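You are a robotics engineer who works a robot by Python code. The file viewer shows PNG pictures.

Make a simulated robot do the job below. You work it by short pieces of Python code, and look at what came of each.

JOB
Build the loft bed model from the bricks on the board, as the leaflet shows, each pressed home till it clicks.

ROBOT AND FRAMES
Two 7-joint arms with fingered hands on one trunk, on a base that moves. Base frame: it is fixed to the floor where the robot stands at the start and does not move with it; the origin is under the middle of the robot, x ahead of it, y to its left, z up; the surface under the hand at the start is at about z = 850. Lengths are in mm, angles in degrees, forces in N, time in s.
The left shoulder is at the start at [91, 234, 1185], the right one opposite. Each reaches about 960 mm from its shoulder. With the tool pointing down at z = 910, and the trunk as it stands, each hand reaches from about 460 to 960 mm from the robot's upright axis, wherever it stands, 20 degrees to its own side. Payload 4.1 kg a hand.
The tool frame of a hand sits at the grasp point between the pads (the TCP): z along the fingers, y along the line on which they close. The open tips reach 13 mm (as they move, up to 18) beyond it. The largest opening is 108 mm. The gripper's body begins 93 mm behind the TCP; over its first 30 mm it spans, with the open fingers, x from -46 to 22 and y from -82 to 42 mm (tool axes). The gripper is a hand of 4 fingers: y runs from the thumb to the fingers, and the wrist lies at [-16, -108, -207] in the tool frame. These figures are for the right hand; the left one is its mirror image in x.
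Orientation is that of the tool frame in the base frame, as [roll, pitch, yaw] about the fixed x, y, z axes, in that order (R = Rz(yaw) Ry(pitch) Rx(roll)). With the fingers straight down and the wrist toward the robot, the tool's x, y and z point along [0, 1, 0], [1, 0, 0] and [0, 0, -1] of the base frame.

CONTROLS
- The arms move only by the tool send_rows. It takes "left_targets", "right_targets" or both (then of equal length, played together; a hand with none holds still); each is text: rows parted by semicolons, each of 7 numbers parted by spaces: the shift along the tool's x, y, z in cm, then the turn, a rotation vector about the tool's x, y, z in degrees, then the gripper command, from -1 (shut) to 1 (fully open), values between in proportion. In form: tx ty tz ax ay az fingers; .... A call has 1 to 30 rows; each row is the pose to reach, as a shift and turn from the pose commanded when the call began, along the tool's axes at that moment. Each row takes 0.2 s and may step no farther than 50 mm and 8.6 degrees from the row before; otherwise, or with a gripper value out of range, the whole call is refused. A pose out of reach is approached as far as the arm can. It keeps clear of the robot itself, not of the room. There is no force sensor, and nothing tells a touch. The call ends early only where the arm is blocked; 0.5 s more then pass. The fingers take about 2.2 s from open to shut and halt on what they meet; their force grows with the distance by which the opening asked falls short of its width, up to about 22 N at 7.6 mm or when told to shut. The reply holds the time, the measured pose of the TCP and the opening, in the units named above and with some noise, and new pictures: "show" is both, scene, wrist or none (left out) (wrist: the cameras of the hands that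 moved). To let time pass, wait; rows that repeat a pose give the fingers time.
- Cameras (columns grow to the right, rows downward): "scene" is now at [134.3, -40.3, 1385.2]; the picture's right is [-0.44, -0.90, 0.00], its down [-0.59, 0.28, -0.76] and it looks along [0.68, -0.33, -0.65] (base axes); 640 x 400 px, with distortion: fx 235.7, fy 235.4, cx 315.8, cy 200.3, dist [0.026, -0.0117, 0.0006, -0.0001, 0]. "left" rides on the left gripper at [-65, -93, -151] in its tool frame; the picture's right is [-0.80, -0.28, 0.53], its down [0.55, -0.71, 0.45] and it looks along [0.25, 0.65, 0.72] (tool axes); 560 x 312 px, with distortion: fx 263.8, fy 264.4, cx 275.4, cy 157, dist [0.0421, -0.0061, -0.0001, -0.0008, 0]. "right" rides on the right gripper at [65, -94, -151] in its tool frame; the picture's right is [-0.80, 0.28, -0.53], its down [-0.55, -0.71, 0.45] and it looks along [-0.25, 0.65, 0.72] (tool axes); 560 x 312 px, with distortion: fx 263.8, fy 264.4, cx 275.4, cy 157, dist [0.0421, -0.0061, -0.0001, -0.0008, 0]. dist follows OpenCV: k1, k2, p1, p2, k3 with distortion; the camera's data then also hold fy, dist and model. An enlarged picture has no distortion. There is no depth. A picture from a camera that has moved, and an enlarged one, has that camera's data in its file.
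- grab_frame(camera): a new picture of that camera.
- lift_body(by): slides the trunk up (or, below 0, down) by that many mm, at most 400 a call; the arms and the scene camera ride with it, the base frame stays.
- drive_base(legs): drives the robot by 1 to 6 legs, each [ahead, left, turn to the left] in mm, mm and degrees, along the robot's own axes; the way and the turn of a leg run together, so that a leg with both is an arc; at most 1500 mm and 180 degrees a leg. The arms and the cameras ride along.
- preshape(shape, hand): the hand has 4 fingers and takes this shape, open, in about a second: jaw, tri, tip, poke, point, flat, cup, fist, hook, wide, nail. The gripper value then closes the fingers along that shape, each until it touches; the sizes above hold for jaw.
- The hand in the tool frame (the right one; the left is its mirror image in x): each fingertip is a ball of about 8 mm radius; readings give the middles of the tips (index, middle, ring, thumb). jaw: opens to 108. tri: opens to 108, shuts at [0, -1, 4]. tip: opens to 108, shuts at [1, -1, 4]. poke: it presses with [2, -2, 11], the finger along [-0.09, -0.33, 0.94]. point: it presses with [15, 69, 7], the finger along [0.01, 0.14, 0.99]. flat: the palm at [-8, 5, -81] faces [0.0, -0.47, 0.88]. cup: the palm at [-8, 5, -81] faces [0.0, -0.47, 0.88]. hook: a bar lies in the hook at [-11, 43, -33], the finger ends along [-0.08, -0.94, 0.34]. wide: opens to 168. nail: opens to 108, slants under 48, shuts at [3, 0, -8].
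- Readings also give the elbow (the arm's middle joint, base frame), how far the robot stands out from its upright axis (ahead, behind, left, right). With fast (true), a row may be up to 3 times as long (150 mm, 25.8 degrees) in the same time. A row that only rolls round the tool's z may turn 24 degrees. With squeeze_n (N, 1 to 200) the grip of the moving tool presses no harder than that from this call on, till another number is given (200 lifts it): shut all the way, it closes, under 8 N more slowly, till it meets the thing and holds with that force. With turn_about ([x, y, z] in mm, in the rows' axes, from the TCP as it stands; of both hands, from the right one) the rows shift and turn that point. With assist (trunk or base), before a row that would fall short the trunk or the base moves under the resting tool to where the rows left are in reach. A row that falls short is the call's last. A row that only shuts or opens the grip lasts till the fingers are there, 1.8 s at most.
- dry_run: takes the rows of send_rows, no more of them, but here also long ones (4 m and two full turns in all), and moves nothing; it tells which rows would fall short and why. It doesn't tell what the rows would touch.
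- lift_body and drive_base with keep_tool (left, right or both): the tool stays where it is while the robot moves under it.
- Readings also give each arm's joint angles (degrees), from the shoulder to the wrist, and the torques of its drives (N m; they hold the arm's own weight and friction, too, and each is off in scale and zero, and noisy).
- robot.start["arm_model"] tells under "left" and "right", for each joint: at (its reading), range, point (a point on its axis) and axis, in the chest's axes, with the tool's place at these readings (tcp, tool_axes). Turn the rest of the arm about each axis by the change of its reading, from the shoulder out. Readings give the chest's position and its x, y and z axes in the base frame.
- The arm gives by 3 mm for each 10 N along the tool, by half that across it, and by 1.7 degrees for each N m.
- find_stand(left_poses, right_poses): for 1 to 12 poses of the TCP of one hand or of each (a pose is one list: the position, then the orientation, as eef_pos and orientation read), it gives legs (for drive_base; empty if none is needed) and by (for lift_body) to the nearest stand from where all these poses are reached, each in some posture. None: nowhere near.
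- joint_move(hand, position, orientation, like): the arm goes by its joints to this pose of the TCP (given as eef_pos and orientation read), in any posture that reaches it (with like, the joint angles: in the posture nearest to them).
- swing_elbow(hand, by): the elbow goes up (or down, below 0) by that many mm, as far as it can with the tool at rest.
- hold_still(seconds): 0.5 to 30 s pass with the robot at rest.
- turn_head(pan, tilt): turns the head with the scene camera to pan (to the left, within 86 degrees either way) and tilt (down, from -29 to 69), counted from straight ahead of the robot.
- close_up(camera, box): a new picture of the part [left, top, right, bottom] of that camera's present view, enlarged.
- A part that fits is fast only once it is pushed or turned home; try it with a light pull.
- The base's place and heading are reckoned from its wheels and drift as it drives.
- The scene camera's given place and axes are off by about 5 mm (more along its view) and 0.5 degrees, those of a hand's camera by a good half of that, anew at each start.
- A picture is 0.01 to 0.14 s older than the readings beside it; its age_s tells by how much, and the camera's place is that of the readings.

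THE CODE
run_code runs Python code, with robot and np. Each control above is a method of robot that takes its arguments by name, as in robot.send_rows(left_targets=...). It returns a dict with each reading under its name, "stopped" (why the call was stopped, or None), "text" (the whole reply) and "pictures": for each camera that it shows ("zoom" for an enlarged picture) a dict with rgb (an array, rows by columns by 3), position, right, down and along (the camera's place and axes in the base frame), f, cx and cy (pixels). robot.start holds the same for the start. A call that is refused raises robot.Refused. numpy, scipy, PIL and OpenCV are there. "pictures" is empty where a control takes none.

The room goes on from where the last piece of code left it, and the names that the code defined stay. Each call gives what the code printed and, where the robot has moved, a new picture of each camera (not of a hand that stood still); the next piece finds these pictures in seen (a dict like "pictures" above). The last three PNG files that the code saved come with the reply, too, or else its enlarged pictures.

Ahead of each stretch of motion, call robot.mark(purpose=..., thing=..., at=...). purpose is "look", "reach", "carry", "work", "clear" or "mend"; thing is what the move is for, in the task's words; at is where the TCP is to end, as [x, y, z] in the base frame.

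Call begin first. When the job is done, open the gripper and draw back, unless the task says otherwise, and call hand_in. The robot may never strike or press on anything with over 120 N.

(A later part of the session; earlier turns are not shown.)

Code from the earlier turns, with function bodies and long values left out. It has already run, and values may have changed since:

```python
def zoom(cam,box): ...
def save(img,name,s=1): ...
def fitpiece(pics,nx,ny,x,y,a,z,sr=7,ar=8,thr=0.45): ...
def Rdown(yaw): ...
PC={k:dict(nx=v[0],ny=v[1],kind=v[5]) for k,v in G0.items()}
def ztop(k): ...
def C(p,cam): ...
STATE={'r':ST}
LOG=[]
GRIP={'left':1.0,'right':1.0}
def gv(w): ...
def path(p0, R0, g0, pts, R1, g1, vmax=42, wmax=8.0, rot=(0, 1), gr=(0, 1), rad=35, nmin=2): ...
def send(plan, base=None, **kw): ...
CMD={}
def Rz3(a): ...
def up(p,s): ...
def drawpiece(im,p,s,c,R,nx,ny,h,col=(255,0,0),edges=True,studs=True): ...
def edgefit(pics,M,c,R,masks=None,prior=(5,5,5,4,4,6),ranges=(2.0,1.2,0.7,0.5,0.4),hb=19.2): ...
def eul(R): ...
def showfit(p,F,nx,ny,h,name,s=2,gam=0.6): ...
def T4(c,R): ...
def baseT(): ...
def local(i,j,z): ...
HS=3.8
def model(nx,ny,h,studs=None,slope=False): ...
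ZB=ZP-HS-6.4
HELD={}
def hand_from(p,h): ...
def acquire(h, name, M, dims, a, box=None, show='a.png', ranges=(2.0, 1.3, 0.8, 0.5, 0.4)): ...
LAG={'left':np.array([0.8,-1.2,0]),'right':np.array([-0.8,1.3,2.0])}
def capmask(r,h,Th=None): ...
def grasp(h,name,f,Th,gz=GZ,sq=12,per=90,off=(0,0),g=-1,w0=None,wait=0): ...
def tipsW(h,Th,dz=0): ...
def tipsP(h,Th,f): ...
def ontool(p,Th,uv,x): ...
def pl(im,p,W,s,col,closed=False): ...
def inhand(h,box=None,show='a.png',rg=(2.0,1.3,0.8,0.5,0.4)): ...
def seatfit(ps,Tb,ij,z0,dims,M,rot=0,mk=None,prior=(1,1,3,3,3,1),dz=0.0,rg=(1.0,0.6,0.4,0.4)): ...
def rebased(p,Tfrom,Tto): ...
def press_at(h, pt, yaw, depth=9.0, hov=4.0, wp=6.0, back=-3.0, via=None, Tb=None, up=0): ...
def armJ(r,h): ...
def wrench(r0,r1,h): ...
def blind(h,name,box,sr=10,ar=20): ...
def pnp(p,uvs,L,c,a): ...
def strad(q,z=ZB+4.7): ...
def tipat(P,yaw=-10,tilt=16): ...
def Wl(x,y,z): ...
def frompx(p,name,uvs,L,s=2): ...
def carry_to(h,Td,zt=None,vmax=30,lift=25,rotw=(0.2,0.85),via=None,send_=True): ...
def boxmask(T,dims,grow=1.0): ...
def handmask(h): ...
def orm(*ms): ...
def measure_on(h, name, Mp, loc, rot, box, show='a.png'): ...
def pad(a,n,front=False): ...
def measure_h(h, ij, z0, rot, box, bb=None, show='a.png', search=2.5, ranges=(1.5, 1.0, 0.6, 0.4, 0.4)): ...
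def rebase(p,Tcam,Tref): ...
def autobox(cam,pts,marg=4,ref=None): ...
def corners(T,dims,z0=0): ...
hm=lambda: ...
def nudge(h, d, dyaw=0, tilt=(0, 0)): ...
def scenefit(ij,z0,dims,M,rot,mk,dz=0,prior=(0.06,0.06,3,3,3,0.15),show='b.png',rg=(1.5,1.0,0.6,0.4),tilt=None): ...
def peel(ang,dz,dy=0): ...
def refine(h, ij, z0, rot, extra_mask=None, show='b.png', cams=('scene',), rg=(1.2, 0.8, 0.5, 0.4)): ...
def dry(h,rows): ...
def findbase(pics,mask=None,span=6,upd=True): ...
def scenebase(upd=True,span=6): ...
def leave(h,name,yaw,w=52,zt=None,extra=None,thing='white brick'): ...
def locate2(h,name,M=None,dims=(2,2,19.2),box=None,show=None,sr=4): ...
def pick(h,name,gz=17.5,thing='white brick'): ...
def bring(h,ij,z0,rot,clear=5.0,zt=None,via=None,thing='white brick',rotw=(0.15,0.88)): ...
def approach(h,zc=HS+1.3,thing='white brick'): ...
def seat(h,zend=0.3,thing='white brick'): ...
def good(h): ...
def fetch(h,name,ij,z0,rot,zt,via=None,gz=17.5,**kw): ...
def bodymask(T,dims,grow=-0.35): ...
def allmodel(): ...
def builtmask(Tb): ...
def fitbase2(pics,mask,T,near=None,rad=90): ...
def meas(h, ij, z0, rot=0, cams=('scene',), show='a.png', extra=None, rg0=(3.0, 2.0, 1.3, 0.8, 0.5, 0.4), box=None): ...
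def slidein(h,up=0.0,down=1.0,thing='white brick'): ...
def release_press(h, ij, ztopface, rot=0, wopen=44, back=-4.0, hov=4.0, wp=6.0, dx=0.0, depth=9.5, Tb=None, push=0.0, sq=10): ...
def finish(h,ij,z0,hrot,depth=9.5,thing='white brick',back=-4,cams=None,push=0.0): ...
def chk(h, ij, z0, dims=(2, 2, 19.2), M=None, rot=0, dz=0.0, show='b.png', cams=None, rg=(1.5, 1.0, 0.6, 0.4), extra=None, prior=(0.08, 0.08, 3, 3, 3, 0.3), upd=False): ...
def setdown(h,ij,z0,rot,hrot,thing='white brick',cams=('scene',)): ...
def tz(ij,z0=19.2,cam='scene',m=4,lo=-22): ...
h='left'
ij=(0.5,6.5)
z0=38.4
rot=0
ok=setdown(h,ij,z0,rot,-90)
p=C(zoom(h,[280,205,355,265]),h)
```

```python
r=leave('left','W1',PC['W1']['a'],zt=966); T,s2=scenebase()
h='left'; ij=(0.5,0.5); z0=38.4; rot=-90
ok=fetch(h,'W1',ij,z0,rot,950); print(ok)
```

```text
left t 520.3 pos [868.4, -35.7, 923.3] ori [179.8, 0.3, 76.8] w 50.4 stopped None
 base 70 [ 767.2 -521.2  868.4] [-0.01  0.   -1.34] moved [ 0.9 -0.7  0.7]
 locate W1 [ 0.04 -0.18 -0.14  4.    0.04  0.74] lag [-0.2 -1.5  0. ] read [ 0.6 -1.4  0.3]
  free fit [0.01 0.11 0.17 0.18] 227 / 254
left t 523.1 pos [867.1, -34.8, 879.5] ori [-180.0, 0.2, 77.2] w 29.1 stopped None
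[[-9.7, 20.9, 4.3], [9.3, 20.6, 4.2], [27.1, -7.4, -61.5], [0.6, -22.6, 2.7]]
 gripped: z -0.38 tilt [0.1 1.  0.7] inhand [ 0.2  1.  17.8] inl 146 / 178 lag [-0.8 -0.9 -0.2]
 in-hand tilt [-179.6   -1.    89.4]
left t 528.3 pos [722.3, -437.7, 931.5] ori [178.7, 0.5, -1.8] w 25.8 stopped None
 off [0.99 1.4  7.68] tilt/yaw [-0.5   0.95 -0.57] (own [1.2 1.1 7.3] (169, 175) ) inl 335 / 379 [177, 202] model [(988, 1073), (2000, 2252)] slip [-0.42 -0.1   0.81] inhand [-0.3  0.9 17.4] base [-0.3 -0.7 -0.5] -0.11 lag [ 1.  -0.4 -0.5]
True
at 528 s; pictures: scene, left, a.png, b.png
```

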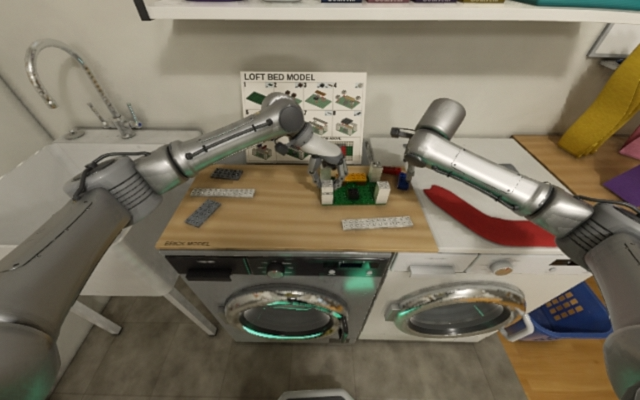

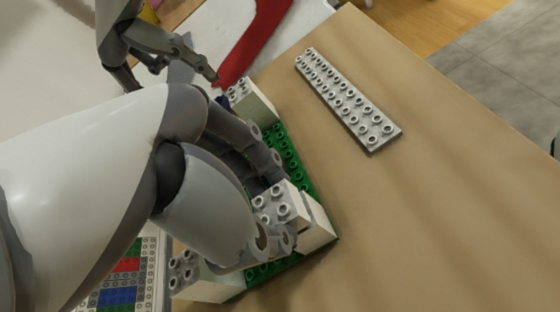

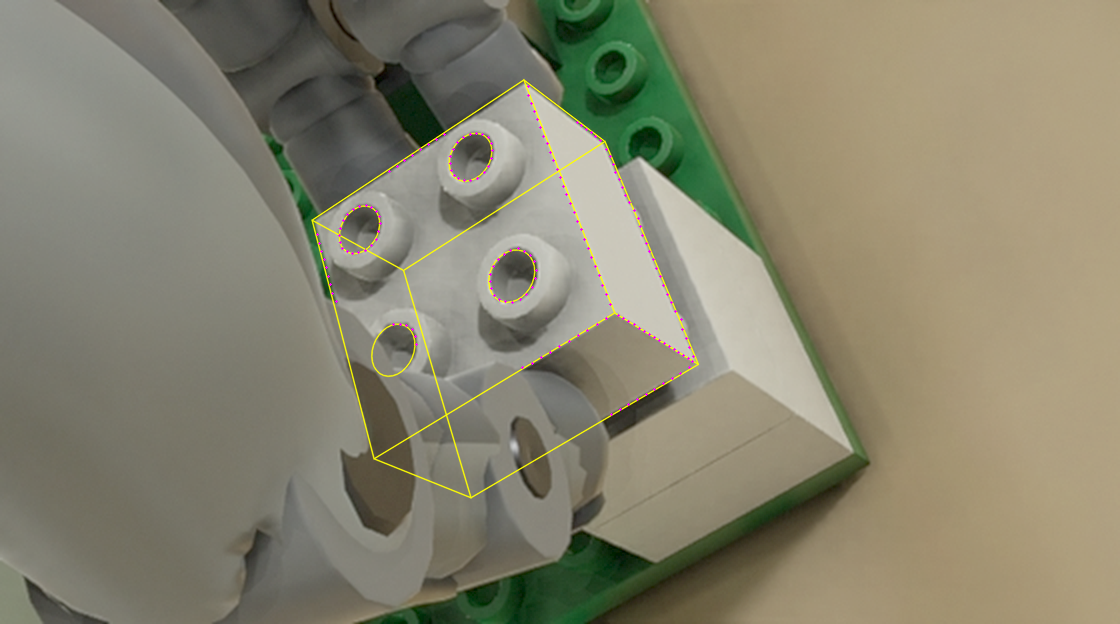

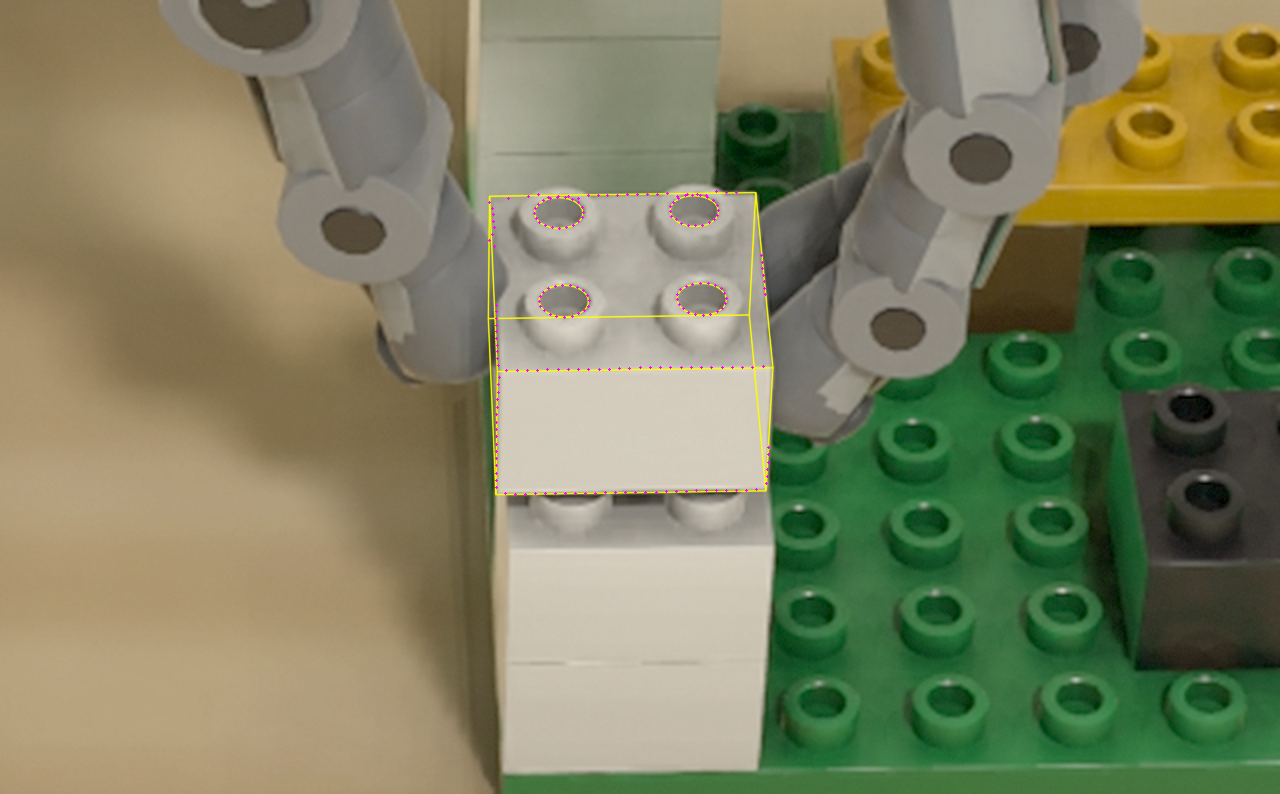

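```python
ok=setdown(h,ij,z0,rot,-90); print(ok); p=C(zoom(h,[280,205,355,265]),h); save((255*(up(p,2)/255.)**0.9).astype(np.uint8),'c.png')
```

```text
left t 529.0 pos [720.5, -440.4, 929.8] ori [179.2, -0.5, -1.3] w 25.8 stopped None
 off [-0.05 -0.32  5.66] tilt/yaw [-0.17 -0.18 -0.07] (own [ 0.  -0.4  5.4] (172, 175) ) inl 354 / 379 [177, 202] model [(955, 1047), (1914, 2187)] slip [ 0.01 -0.02 -0.01] inhand [-0.2  0.9 17.4] base [-2.2 -0.8  0. ] -0.11 lag [-1.  -0.5  0.6]
left t 530.3 pos [720.3, -438.9, 927.0] ori [179.7, -0.6, -1.4] w 25.9 stopped None
 off [ 0.06 -0.11  2.93] tilt/yaw [ 0.18  0.57 -0.32] (own [ 0.2 -0.2  2.7] (172, 175) ) inl 369 / 381 [177, 204] model [(840, 933), (1836, 2108)] slip [-0.11  0.06 -0.13] inhand [-0.4  0.9 17.2] base [-1.6 -0.5  0.9] 0.02 lag [-0.7 -0.4  1.9]
left t 535.6 pos [717.8, -438.7, 940.6] ori [179.1, 0.0, -1.4] w 6.9 stopped None
[[-8.0, 6.9, 3.1], [9.5, 9.3, 4.3], [27.2, -7.7, -59.8], [0.3, -12.0, 3.0]] force ~ 35
 seat (0.5, 0.5) [ 0.02 -0.08 -0.12] tilt/yaw [-0.14  0.09 -0.27] inl 196 / 224 sd [0.05 0.05 0.09 0.14 0.19 0.09]
  base moved {'left': ([-0.7, -0.1, 1.7], 0.09), 'scene': ([1.7, 1.2, 0.3], 0.03)}
True
at 536 s; pictures: scene, left, a.png, b.png, c.png
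```

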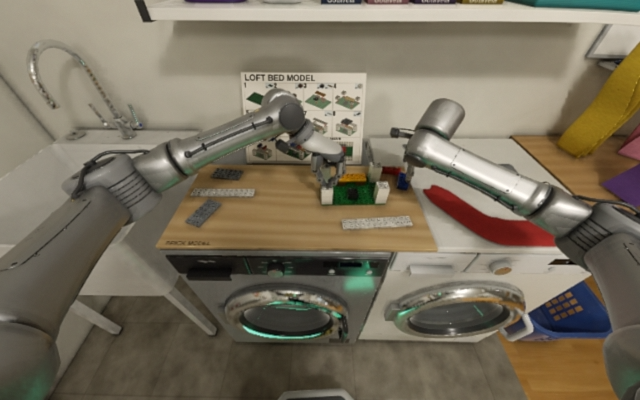

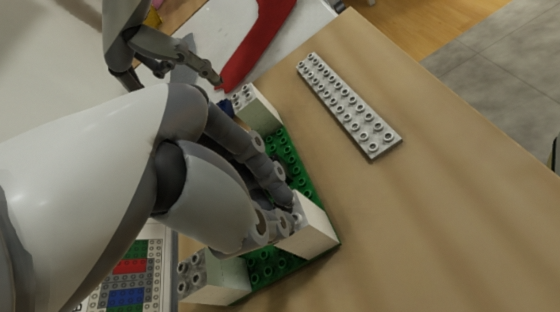

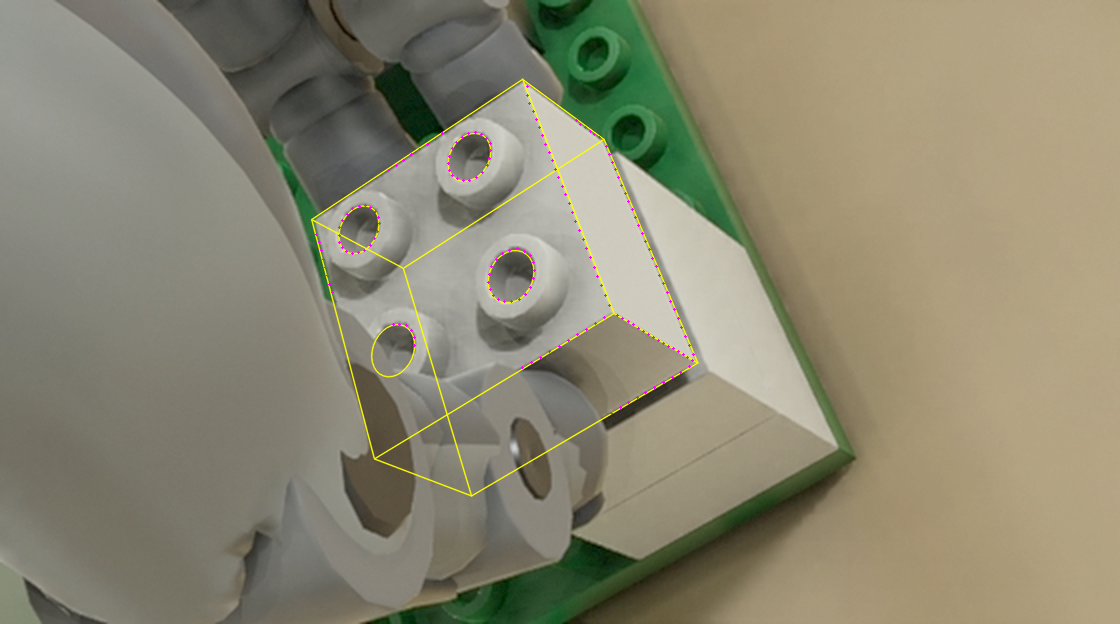

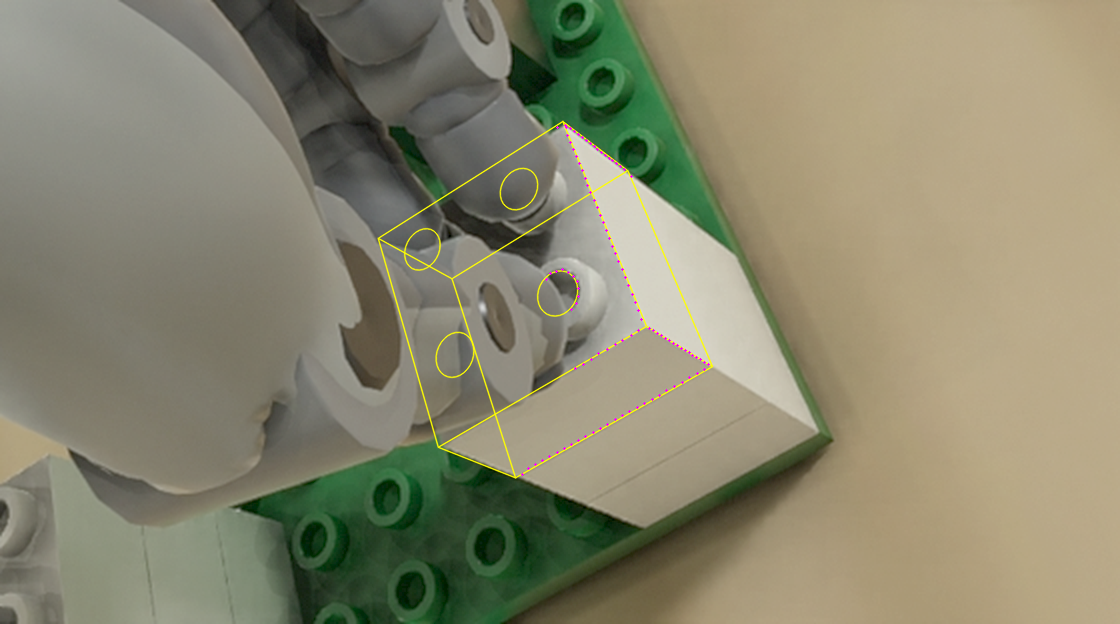

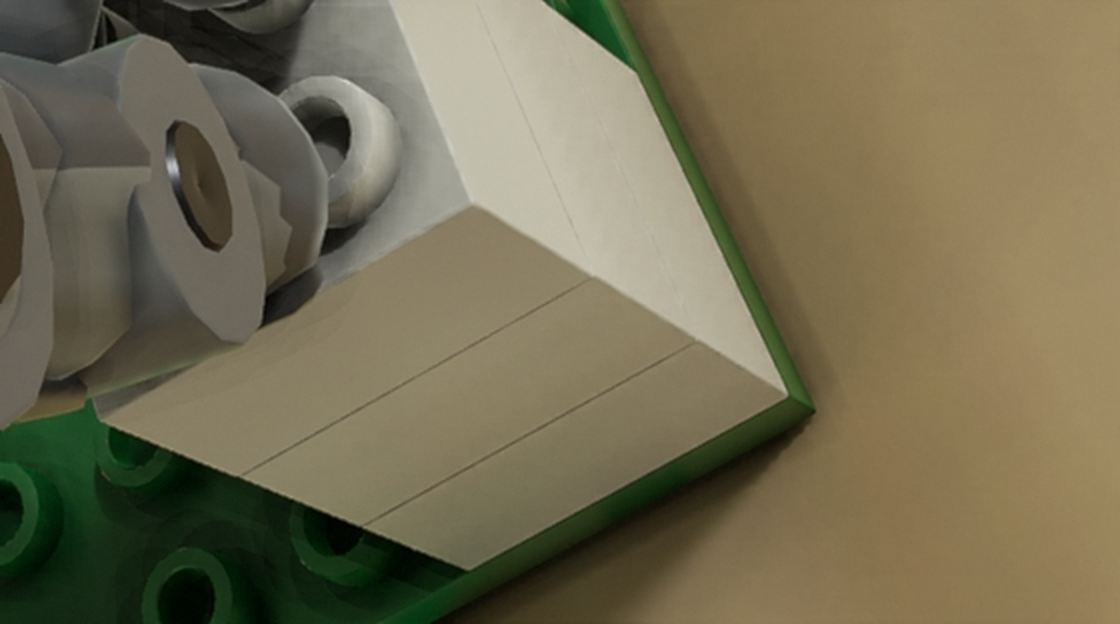

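```python
h='left'; p0,R0=CMD[h]; B=baseT(); RL=Rdown(PC['BASE']['a']-90)
pw=(B@np.r_[local(5.5,0.5,0),1])[:3]+B[:3,1]*(80+61); pw[2]=976
robot.mark(purpose='clear',thing='white brick',at=pw.tolist())
r=send({h:path(p0,R0,GRIP[h],[np.r_[p0[:2],965],pw],RL,1.0,vmax=22,rad=20,gr=(0.35,0.9))},base={h:CMD[h]})
T,s2=scenebase(); save((255*(up(s2,2)/255.)**0.7).astype(np.uint8),'b.png')
M42=model(4,2,19.2); MLP=model(2,12,6.4)
h='right'; f,Th=locate2(h,'BLUE',M42,(4,2,19.2),box=[[180,165,300,295]],show='a.png'); print(STATE['r']['right_fingertips'],STATE['r']['left_fingertips'])
```

```text
left t 537.3 pos [720.0, -380.0, 975.6] ori [179.8, 0.0, -1.4] w 39.5 stopped None
 base 62 [ 766.7 -520.4  868.4] [-0.02  0.03 -1.3 ] moved [1.2 1.3 0.6]
 locate BLUE [-0.91  0.61 -0.05  8.    0.06  0.75] lag [0.2 1.  2.2] read [ 0.5 -0.1  2.1]
  free fit [ 0.5  -0.38 -1.04  0.14] 418 / 428
[[9.2, 48.6, 5.5], [-9.1, 48.7, 4.0], [-26.6, -8.3, -60.3], [-5.9, -49.8, 3.1]] [[-9.3, 29.0, 4.1], [8.3, 30.0, 4.1], [27.2, -7.7, -59.8], [2.4, -29.0, 3.8]]
at 538 s; pictures: scene, left, b.png, a.png
```

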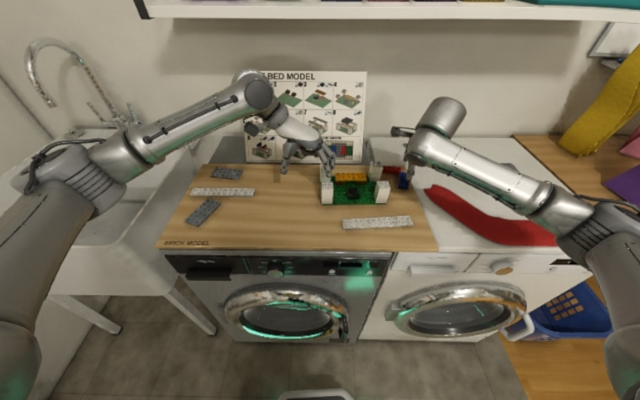

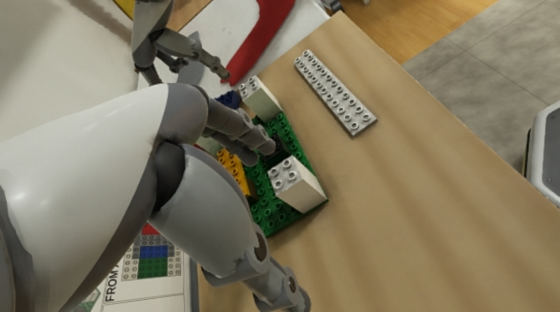

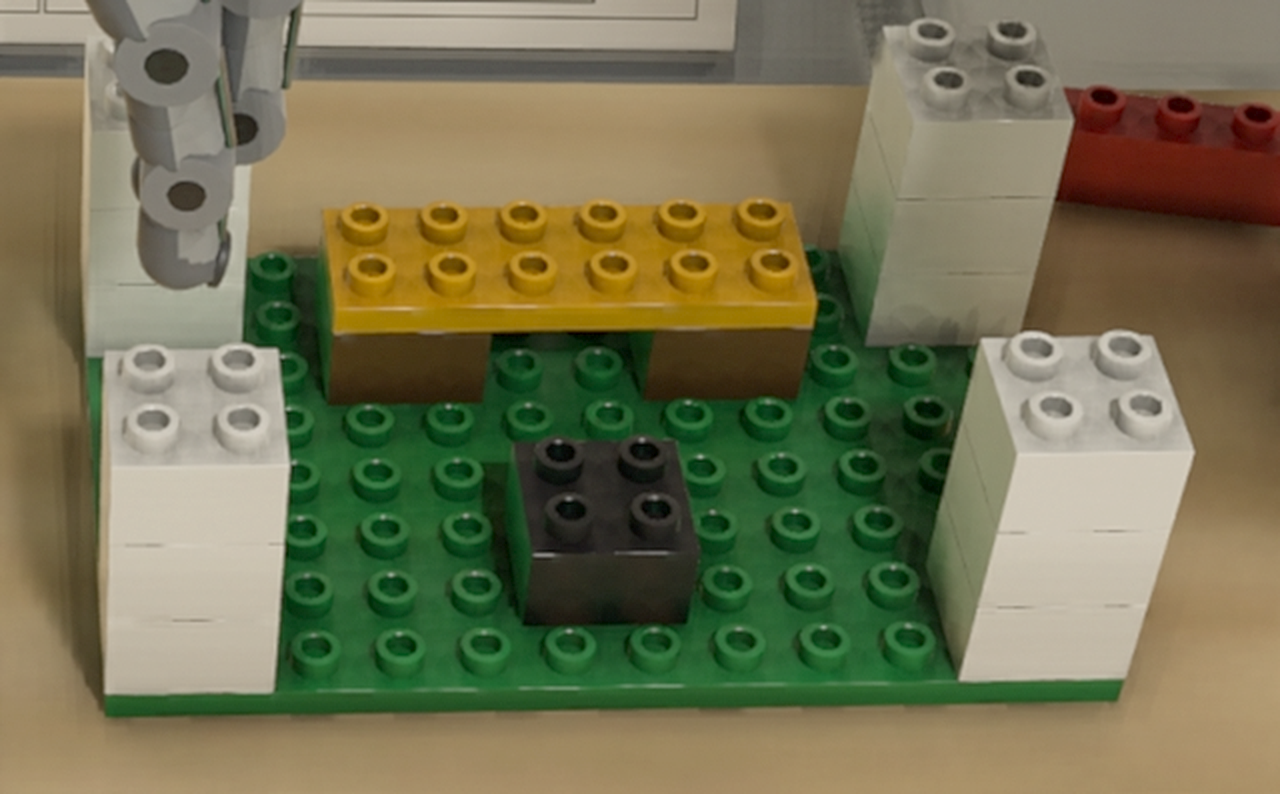

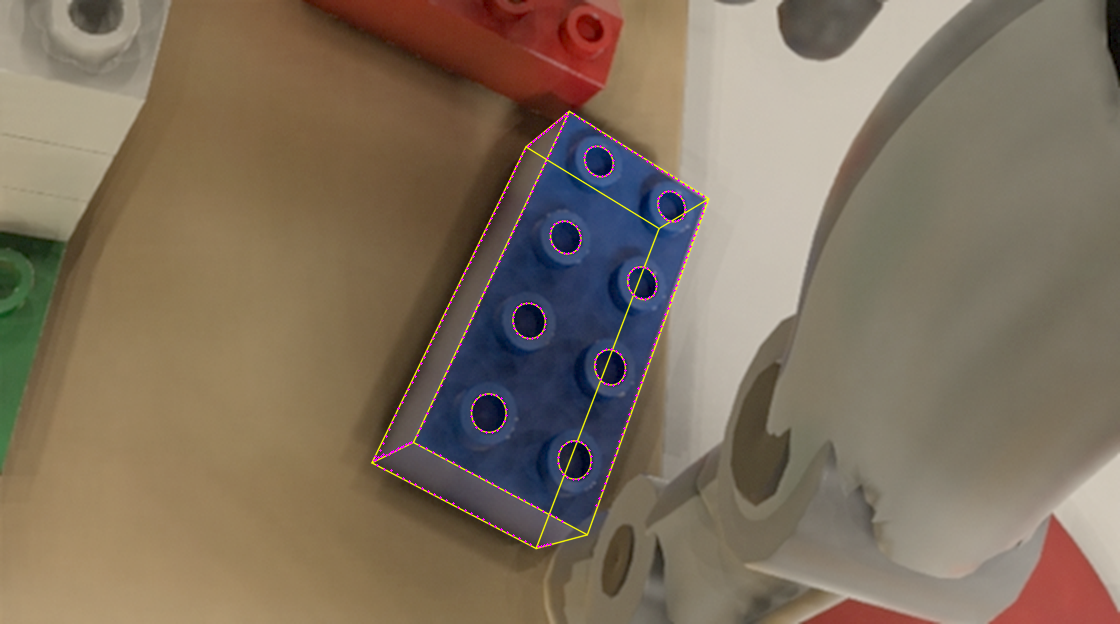

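```python
robot.mark(purpose='reach',thing='blue brick',at=[f['x'],f['y'],ZB+17.5])
r=grasp(h,'BLUE',f,Th,gz=17.5+0.7*f['dz'],sq=22,per=180,off=(1.0,-0.5),w0=78)
HBB=[[190,140,330,290]]
F,Th=acquire(h,'BLUE',M42,(4,2,19.2),f['a'],box=HBB,show='a.png'); print(eul(HELD[h]['T'][:3,:3]))
```

```text
right t 540.9 pos [797.4, -694.5, 891.2] ori [177.8, -0.8, 69.0] w 59.4 stopped None
[[9.2, 44.2, 2.9], [-9.0, 31.9, 4.3], [-26.7, -8.3, -61.7], [-5.0, -38.8, 3.4]]
 gripped: z -0.18 tilt [ 0.1 -0.3 -0.3] inhand [-1.5 -1.8 30.6] inl 368 / 373 lag [ 1.8  0.4 15.8]
[179.5   -2.17  90.13]
at 541 s; pictures: scene, right, left, a.png
```

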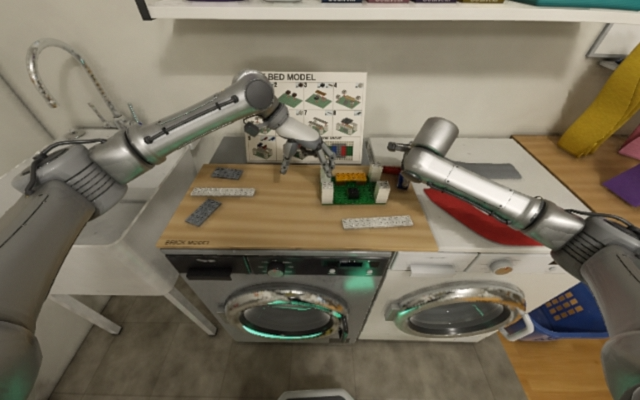

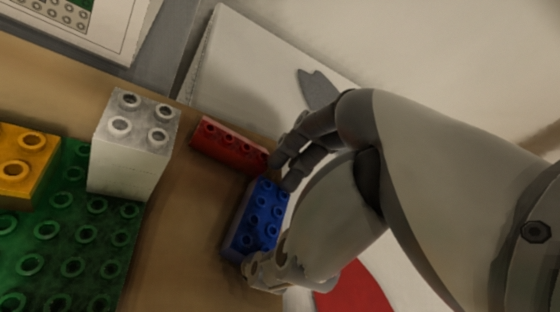

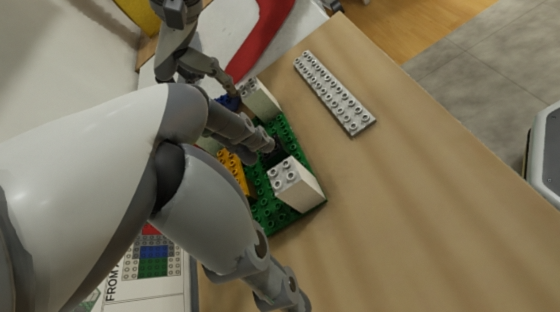

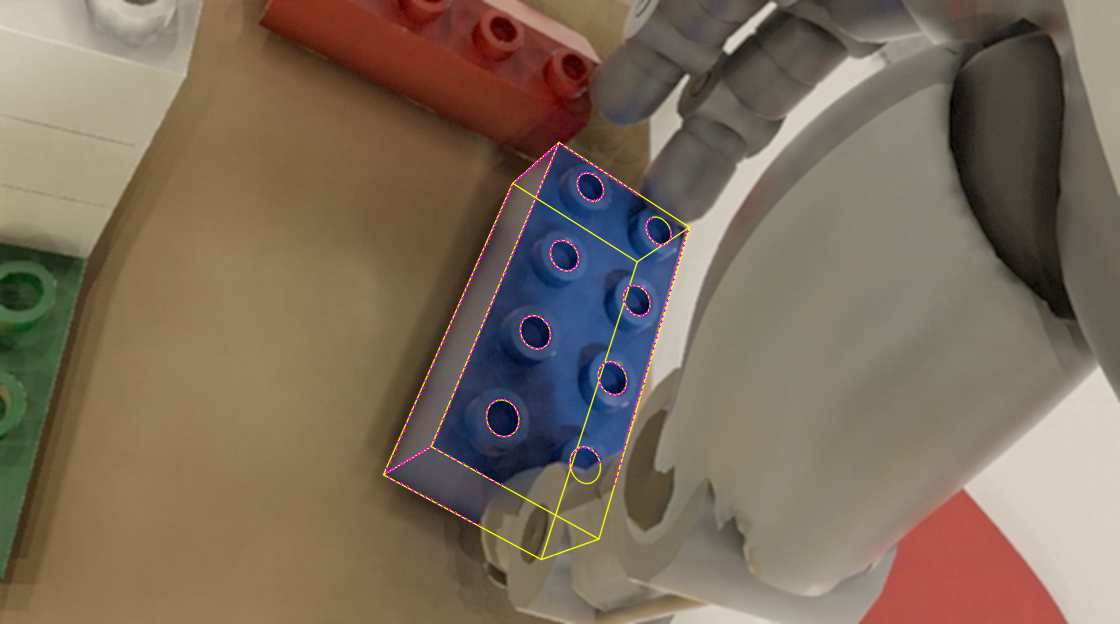

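```python
pr_=C(zoom(h,[185,105,305,200]),h); Th=hand_from(pr_,h)
fr=fitpiece([pr_],1,4,PC['RED']['x'],PC['RED']['y'],PC['RED']['a'],ZB+19.2+HS,sr=9,ar=10,thr=0.3); print(None if fr is None else {k:np.round(fr[k],2) for k in('x','y','a','n','rms')})
print(tipsW(h,Th).round(1)); print(F['c'],eul(F['R']))
im=(255*(up(pr_,2)/255.)**0.6).astype(np.uint8); drawpiece(im,pr_,2,[fr['x'],fr['y'],ZB],Rz3(fr['a']),1,4,19.2,(255,255,0)); save(im,'a.png')
print(wrench(LOG[-2],LOG[-1],h)[0])
```

```text
{'x': np.float64(855.88), 'y': np.float64(-654.21), 'a': np.float64(-13.46), 'n': np.int64(3), 'rms': np.float64(0.09)}
[[ 841.1 -701.5   29.6]
 [ 823.2 -714.1   27.4]
 [ 758.6 -685.    25.3]]
[ 795.62 -695.21  861.19] [  0.13  -0.32 -21.13]
[ 4.12 -1.18 22.66  0.    0.03 -0.08]
at 541 s; pictures: a.png
```

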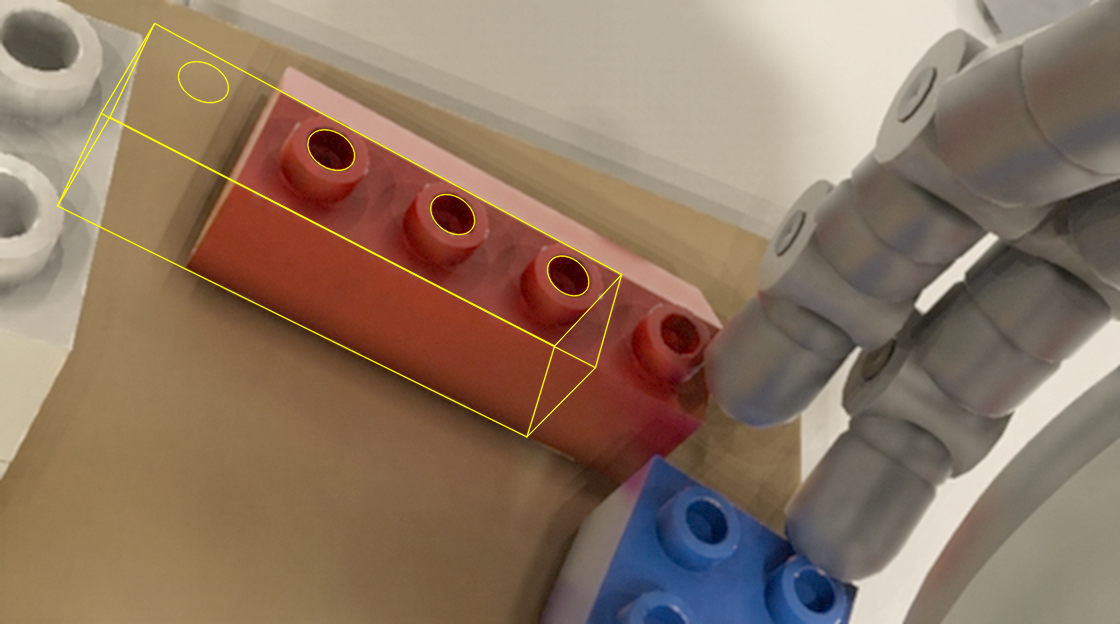

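```python
a_=np.radians(fr['a']); PC['RED'].update(x=fr['x']+16*np.sin(a_),y=fr['y']-16*np.cos(a_),a=fr['a'])
cB=np.array([795.3,-695.0,0]); aB=-21.0; u=Rz3(aB)[:,0]; v=Rz3(aB)[:,1]; RB=Rdown(aB); lag=np.array([0.2,0.8,2.6])
def PB_(du,dv,z): return cB+u*du+v*dv+[0,0,ZB+z]-lag
p0,R0=CMD[h]; g=gv(80)
rows=[(p0+[0,0,9],R0,-1),(p0+[0,0,17],R0,-1),(p0+[0,0,19],R0,g)]
rows+=path(p0+[0,0,19],R0,g,[PB_(0,-8.3,36),PB_(0,-8.3,17.5)],RB,g,vmax=10,rad=4)
rows+=path(PB_(0,-8.3,17.5),RB,g,[PB_(-30,-8.3,17.5)],RB,g,vmax=9)
rows+=path(PB_(-30,-8.3,17.5),RB,g,[PB_(-25,-7,17.5),PB_(-24,1,17.5)],RB,g,vmax=7,rad=3)
robot.mark(purpose='mend',thing='blue brick',at=(PB_(-24,1,17.5)+lag).tolist())
r=send({h:rows},base={h:CMD[h]}); print(r['right_fingertips'])
PC['BLUE'].update(x=(cB-24*u)[0],y=(cB-24*u)[1],a=aB)
f,Th=locate2(h,'BLUE',M42,(4,2,19.2),box=HBB,show='a.png'); print(tipsP(h,Th,f))
```

```text
right t 544.1 pos [771.6, -687.6, 877.8] ori [-179.8, -0.2, 69.2] w 80.5 stopped None
[[9.0, 46.4, 3.9], [-9.2, 48.2, 4.3], [-27.0, -7.1, -60.2], [-5.2, -48.2, 3.0]]
 locate BLUE [ 1.01 -3.54  2.34  6.    0.06  0.61] lag [-0.6 -0.3  1.6] read [-1.5 -1.3  1.5]
  free fit [ 0.38 -0.33 -0.49  0.2 ] 346 / 405
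[[ 43.8   9.9  13. ]
 [ 44.8  -8.4  12.6]
 [-51.3  -0.2  14. ]]
at 544 s; pictures: scene, right, a.png
```

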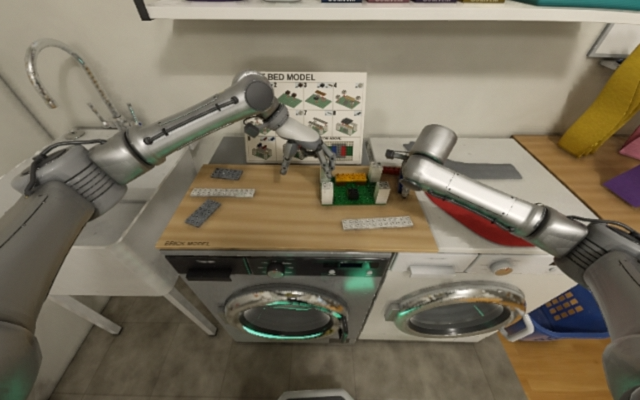

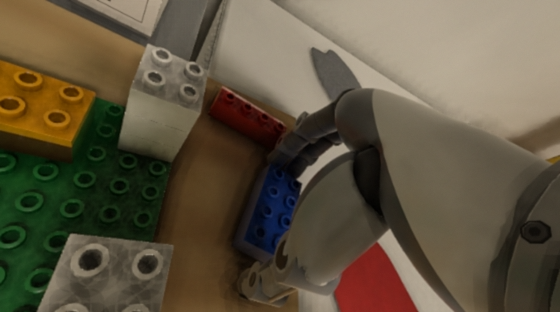

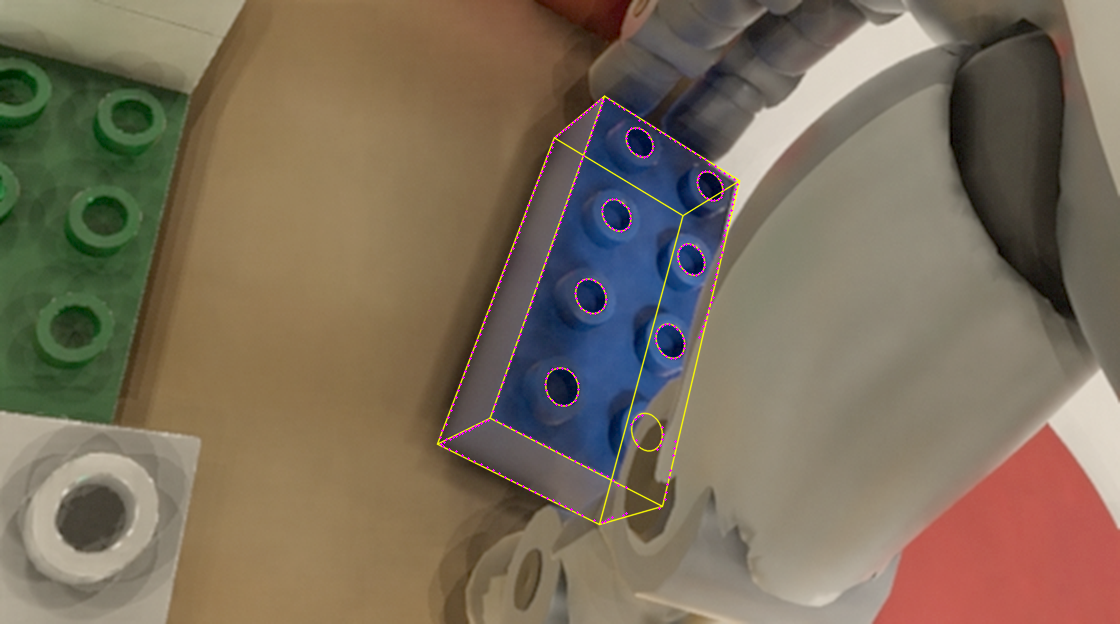

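```python
p0,R0=CMD[h]; lag=Th[:3,3]-p0; Rg=Rdown(f['a']); tgt=np.array([f['x'],f['y'],ZB+f['dz']+17.3])+Rg@[0.3,-0.5,0]; Rc=Rg@Th[:3,:3].T@R0; pc=tgt-lag
robot.mark(purpose='reach',thing='blue brick',at=tgt.tolist())
r=send({h:[(pc,Rc,GRIP[h]),(pc,Rc,GRIP[h]),(pc,Rc,-1)]},base={h:CMD[h]},squeeze_n=22); print(r['right_fingertips']); PC['BLUE'].update(x=f['x'],y=f['y'],a=f['a'])
F,Th=acquire(h,'BLUE',M42,(4,2,19.2),f['a'],box=HBB,show='a.png'); print(eul(HELD[h]['T'][:3,:3]))
ps=[C(zoom('scene',[335,205,420,240]),'scene')]; P=PC['LP2']; g_=fitpiece(ps,2,12,P['x'],P['y'],P['a'],ztop('LP2'),sr=4,ar=3); print({k:np.round(g_[k],2) for k in('x','y','a','n','rms')})
```

```text
right t 546.7 pos [774.5, -689.2, 878.5] ori [-179.7, -0.1, 71.3] w 55.0 stopped None
[[9.6, 36.1, 3.9], [-8.8, 35.6, 3.5], [-27.1, -6.7, -67.9], [-4.3, -38.0, 2.0]]
 gripped: z -0.16 tilt [-0.  -0.6  0.6] inhand [ 0.3  0.4 17.6] inl 296 / 355 lag [-0.2  1.2  2.2]
[-179.91    0.8    89.27]
{'x': np.float64(630.29), 'y': np.float64(-571.74), 'a': np.float64(1.62), 'n': np.int64(24), 'rms': np.float64(0.03)}
at 547 s; pictures: scene, right, a.png
```

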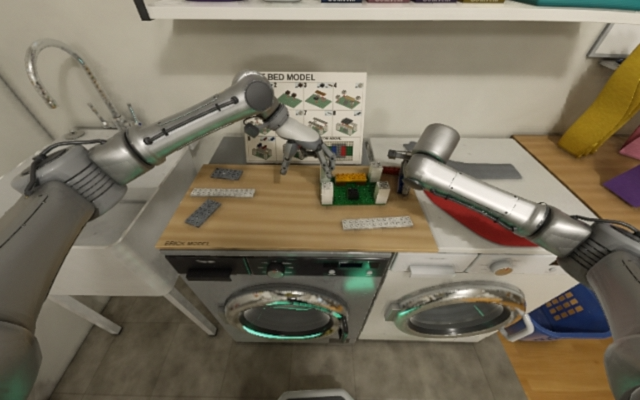

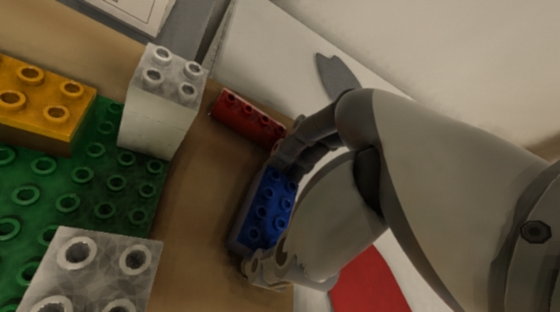

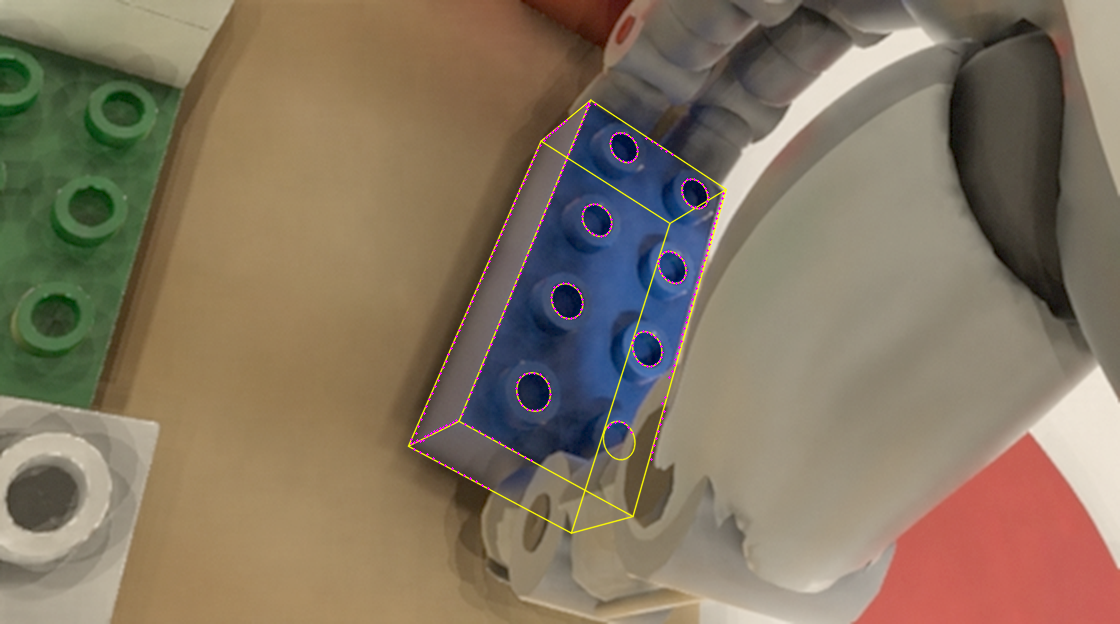

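```python
def meas_on(h,name,Mp,loc,rot,box,cams=('scene',),show='a.png',rg0=(2.5,1.6,1.0,0.6,0.4)):
    # held brick against a plate that lies on the board
    H=HELD[h]; P=PC[name]; r=STATE['r']; dP=(P['nx'],P['ny'],6.4); TP=T4([P['x'],P['y'],ZB],Rz3(P['a']))
    ps=[C(zoom(h,b),h) for b in box]; Th=hand_from(ps[0],h); T0=Th@H['T']
    ref=C(robot.grab_frame(camera=h)['pictures'][h],h); pb=[C(zoom(h,autobox(h,corners(TP,dP),4,ref)),h)]; oth={}
    for cam in cams:
        ref=C(robot.grab_frame(camera=cam)['pictures'][cam],cam)
        oth[cam]=[C(zoom(cam,autobox(cam,corners(T0,H['dims'],-12),6,ref)),cam),C(zoom(cam,autobox(cam,corners(TP,dP),3,ref)),cam)]
    mk=capmask(r,h,Th); F=edgefit(ps,H['M'],T0[:3,3],T0[:3,:3],[mk]*len(ps),ranges=rg0,hb=H['dims'][2]); Tp=T4(F['c'],F['R']); m2=orm(mk,boxmask(Tp,H['dims']))
    def fitP(pp):
        f=fitpiece(pp,P['nx'],P['ny'],P['x'],P['y'],P['a'],ztop(name),sr=3,ar=2,thr=0.5); q=f if (f and f['rms']<0.3) else P
        G=edgefit(pp,Mp,[q['x'],q['y'],ZB],Rz3(q['a']),[m2]*len(pp),ranges=(1.5,1.0,0.6,0.4),hb=6.4,prior=(3,3,2,0.3,0.3,2)); return T4(G['c'],G['R']),G
    Tl,G=fitP(ps+pb); pics=list(ps); qb=[(G['inl'],G['n'])]
    for cam,pp in oth.items():
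        Ts,Gs=fitP(pp); qb.append((Gs['inl'],Gs['n']))
        if Gs['inl']>200 and Gs['inl']>0.7*Gs['n']: pics.append(rebase(pp[0],Ts,Tl))
    J=edgefit(pics,H['M'],F['c'],F['R'],[mk]*len(pics),ranges=(1.2,0.8,0.5,0.4),hb=H['dims'][2]); Tj=T4(J['c'],J['R'])
    Tn=np.linalg.inv(Th)@Tp; slip=Tn[:3,3]-H['T'][:3,3]; H['T']=Tn
    Ei=np.linalg.inv(Tl@T4(np.r_[loc,6.4],np.eye(3))); E=Ei@Tj; err=np.r_[E[:3,3],eul(E[:3,:3]@Rz3(-rot))]
    P.update(x=Tl[0,3],y=Tl[1,3],a=eul(Tl[:3,:3])[2])
    print(' off',err[:3].round(2),'tilt/yaw',err[3:].round(2),'(own',(Ei@Tp)[:3,3].round(1),(F['inl'],F['n']),') inl',J['inl'],'/',J['n'],[len(d[1]) for d in J['data']],'plate',qb,(Tl[:3,3]-[0,0,ZB]).round(1),eul(Tl[:3,:3]).round(1),'slip',slip.round(2),'inhand',Tn[:3,3].round(1),'lag',(Th[:3,3]-CMD[h][0]).round(1))
    if show: showfit(ps[0],J,*H['dims'],show); showfit(pics[-1],J,*H['dims'],'b.png')
    H.update(Tp=Tj,Td=Tl@T4(np.r_[loc,6.4],Rz3(rot)),err=err,Tb=Tl,F=F,ps=ps,Th=Th,slip=slip,q=F['inl']/max(1,F['n']),nq=F['n'],Tl=Tl); return err
P=PC['LP2']; P.update(x=629.8,y=-571.0,a=1.62)
Td=T4([P['x'],P['y'],ZB+6.4+HS+3.5],Rz3(P['a'])); Tc=Td@np.linalg.inv(HELD[h]['T']); p1,R1=Tc[:3,3]-LAG[h],Tc[:3,:3]; p0,R0=CMD[h]
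rows=path(p0,R0,-1,[np.r_[p0[:2],912],[628,-680,915],np.r_[p1[:2],912],p1],R1,-1,vmax=30,rot=(0.15,0.8),rad=45); dry(h,rows)
robot.mark(purpose='carry',thing='blue brick as a handle for the long white plate',at=(p1+LAG[h]).tolist())
r=send({h:rows},base={h:CMD[h]})
err=meas_on(h,'LP2',MLP,(0,0),0,HBB)
```

```text
14 every row is in reach
right fingertips at the last pose, as now bent (base frame): [[665.0, -561.0, 888.0], [666.0, -580.0, 888.0], [625.0, -598.0, 961.0], [592.0, -576.0, 890.0]]
right t 550.0 pos [629.5, -568.6, 892.5] ori [-178.9, 0.0, 91.1] w 55.1 stopped None
 off [0.66 0.65 7.5 ] tilt/yaw [0.13 0.52 0.12] (own [0.2 0.8 8. ] (339, 365) ) inl 612 / 642 [357, 285] plate [(778, 840), (785, 881)] [ 630.1 -571.9   -0.5] [ 0.1 -0.3  1.6] slip [ 0.21 -0.17 -0.15] inhand [ 0.5  0.3 17.5] lag [-0.4  0.4  2.3]
at 550 s; pictures: scene, right, a.png, b.png
```

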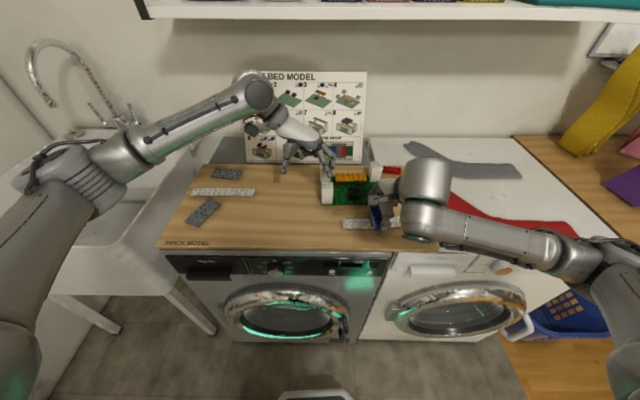

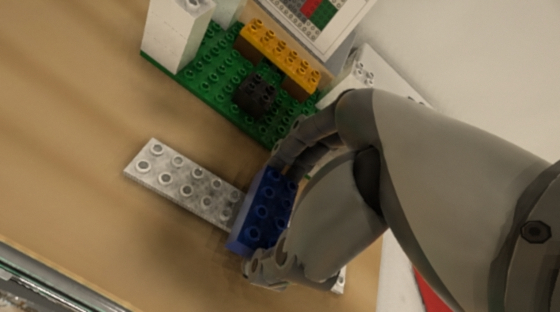

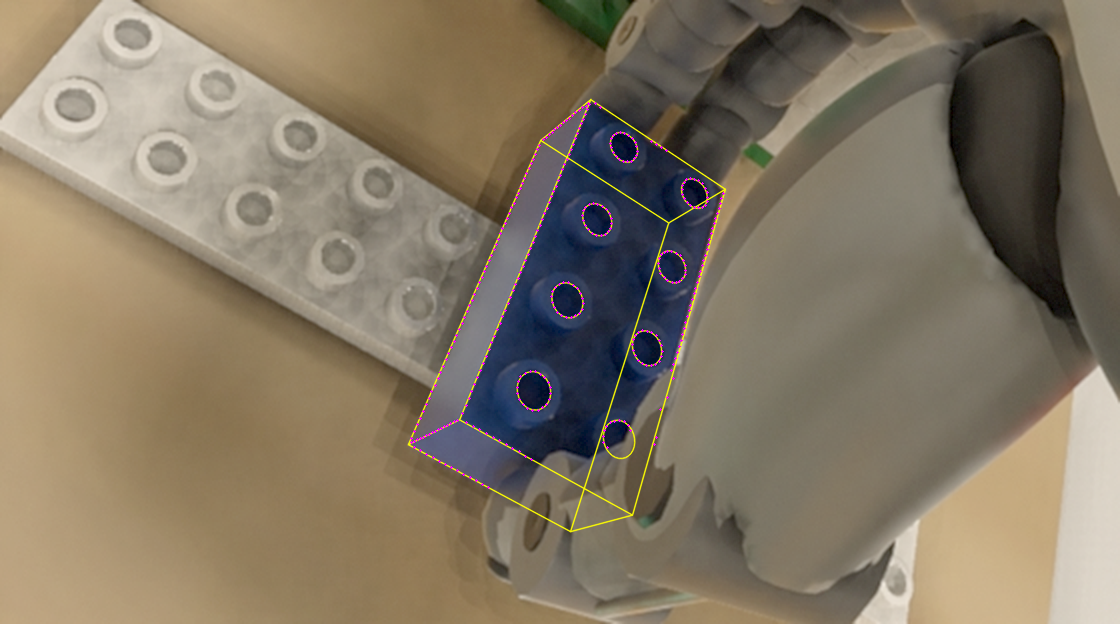

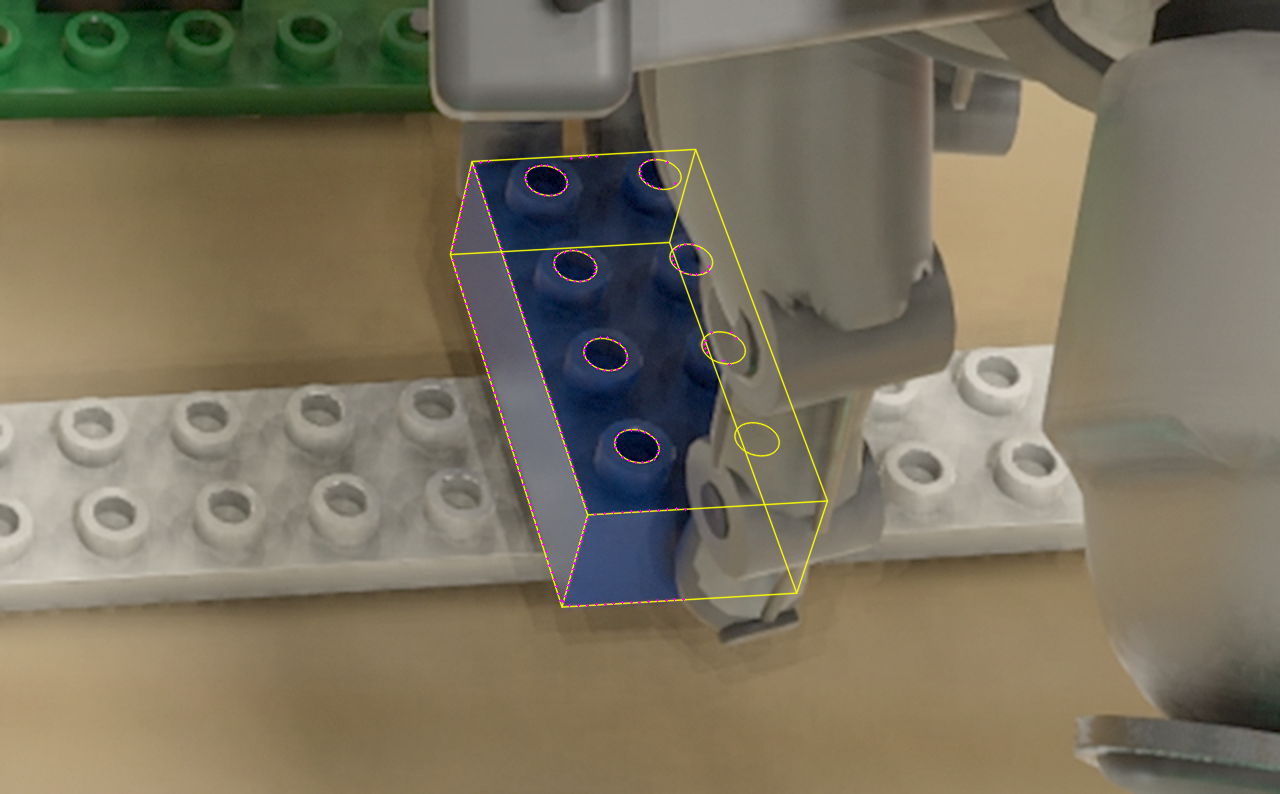

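```python
TH='blue brick as a handle for the long white plate'
r=approach(h,thing=TH); err=meas_on(h,'LP2',MLP,(0,0),0,HBB,show=None)
rfree=STATE['r']
if good(h) and np.hypot(*err[:2])<1.6:
    r=seat(h,zend=2.0,thing=TH); err=meas_on(h,'LP2',MLP,(0,0),0,HBB)
```

```text
right t 550.7 pos [628.6, -571.6, 889.4] ori [-179.4, 0.1, 91.1] w 55.1 stopped None
 off [-0.2   0.01  5.58] tilt/yaw [0.02 0.05 0.05] (own [-0.6  0.2  6.1] (338, 366) ) inl 606 / 644 [361, 283] plate [(778, 832), (762, 868)] [ 629.5 -571.7   -0.2] [-0.  -0.2  1.7] slip [-0.01 -0.01 -0.06] inhand [ 0.5  0.2 17.4] lag [-1.1  0.6  3.1]
right t 552.0 pos [629.1, -570.8, 886.8] ori [-179.9, 0.0, 90.6] w 55.1 stopped None
 off [ 0.17 -0.16  3.22] tilt/yaw [ 0.07 -0.3  -0.01] (own [-0.3  0.   3.9] (331, 367) ) inl 584 / 625 [364, 261] plate [(752, 823), (785, 886)] [ 630.6 -569.9   -0.8] [ 0.1 -0.3  1. ] slip [-0.15 -0.05 -0.23] inhand [ 0.3  0.2 17.2] lag [-0.   2.3  3.6]
at 552 s; pictures: scene, right, a.png, b.png
```

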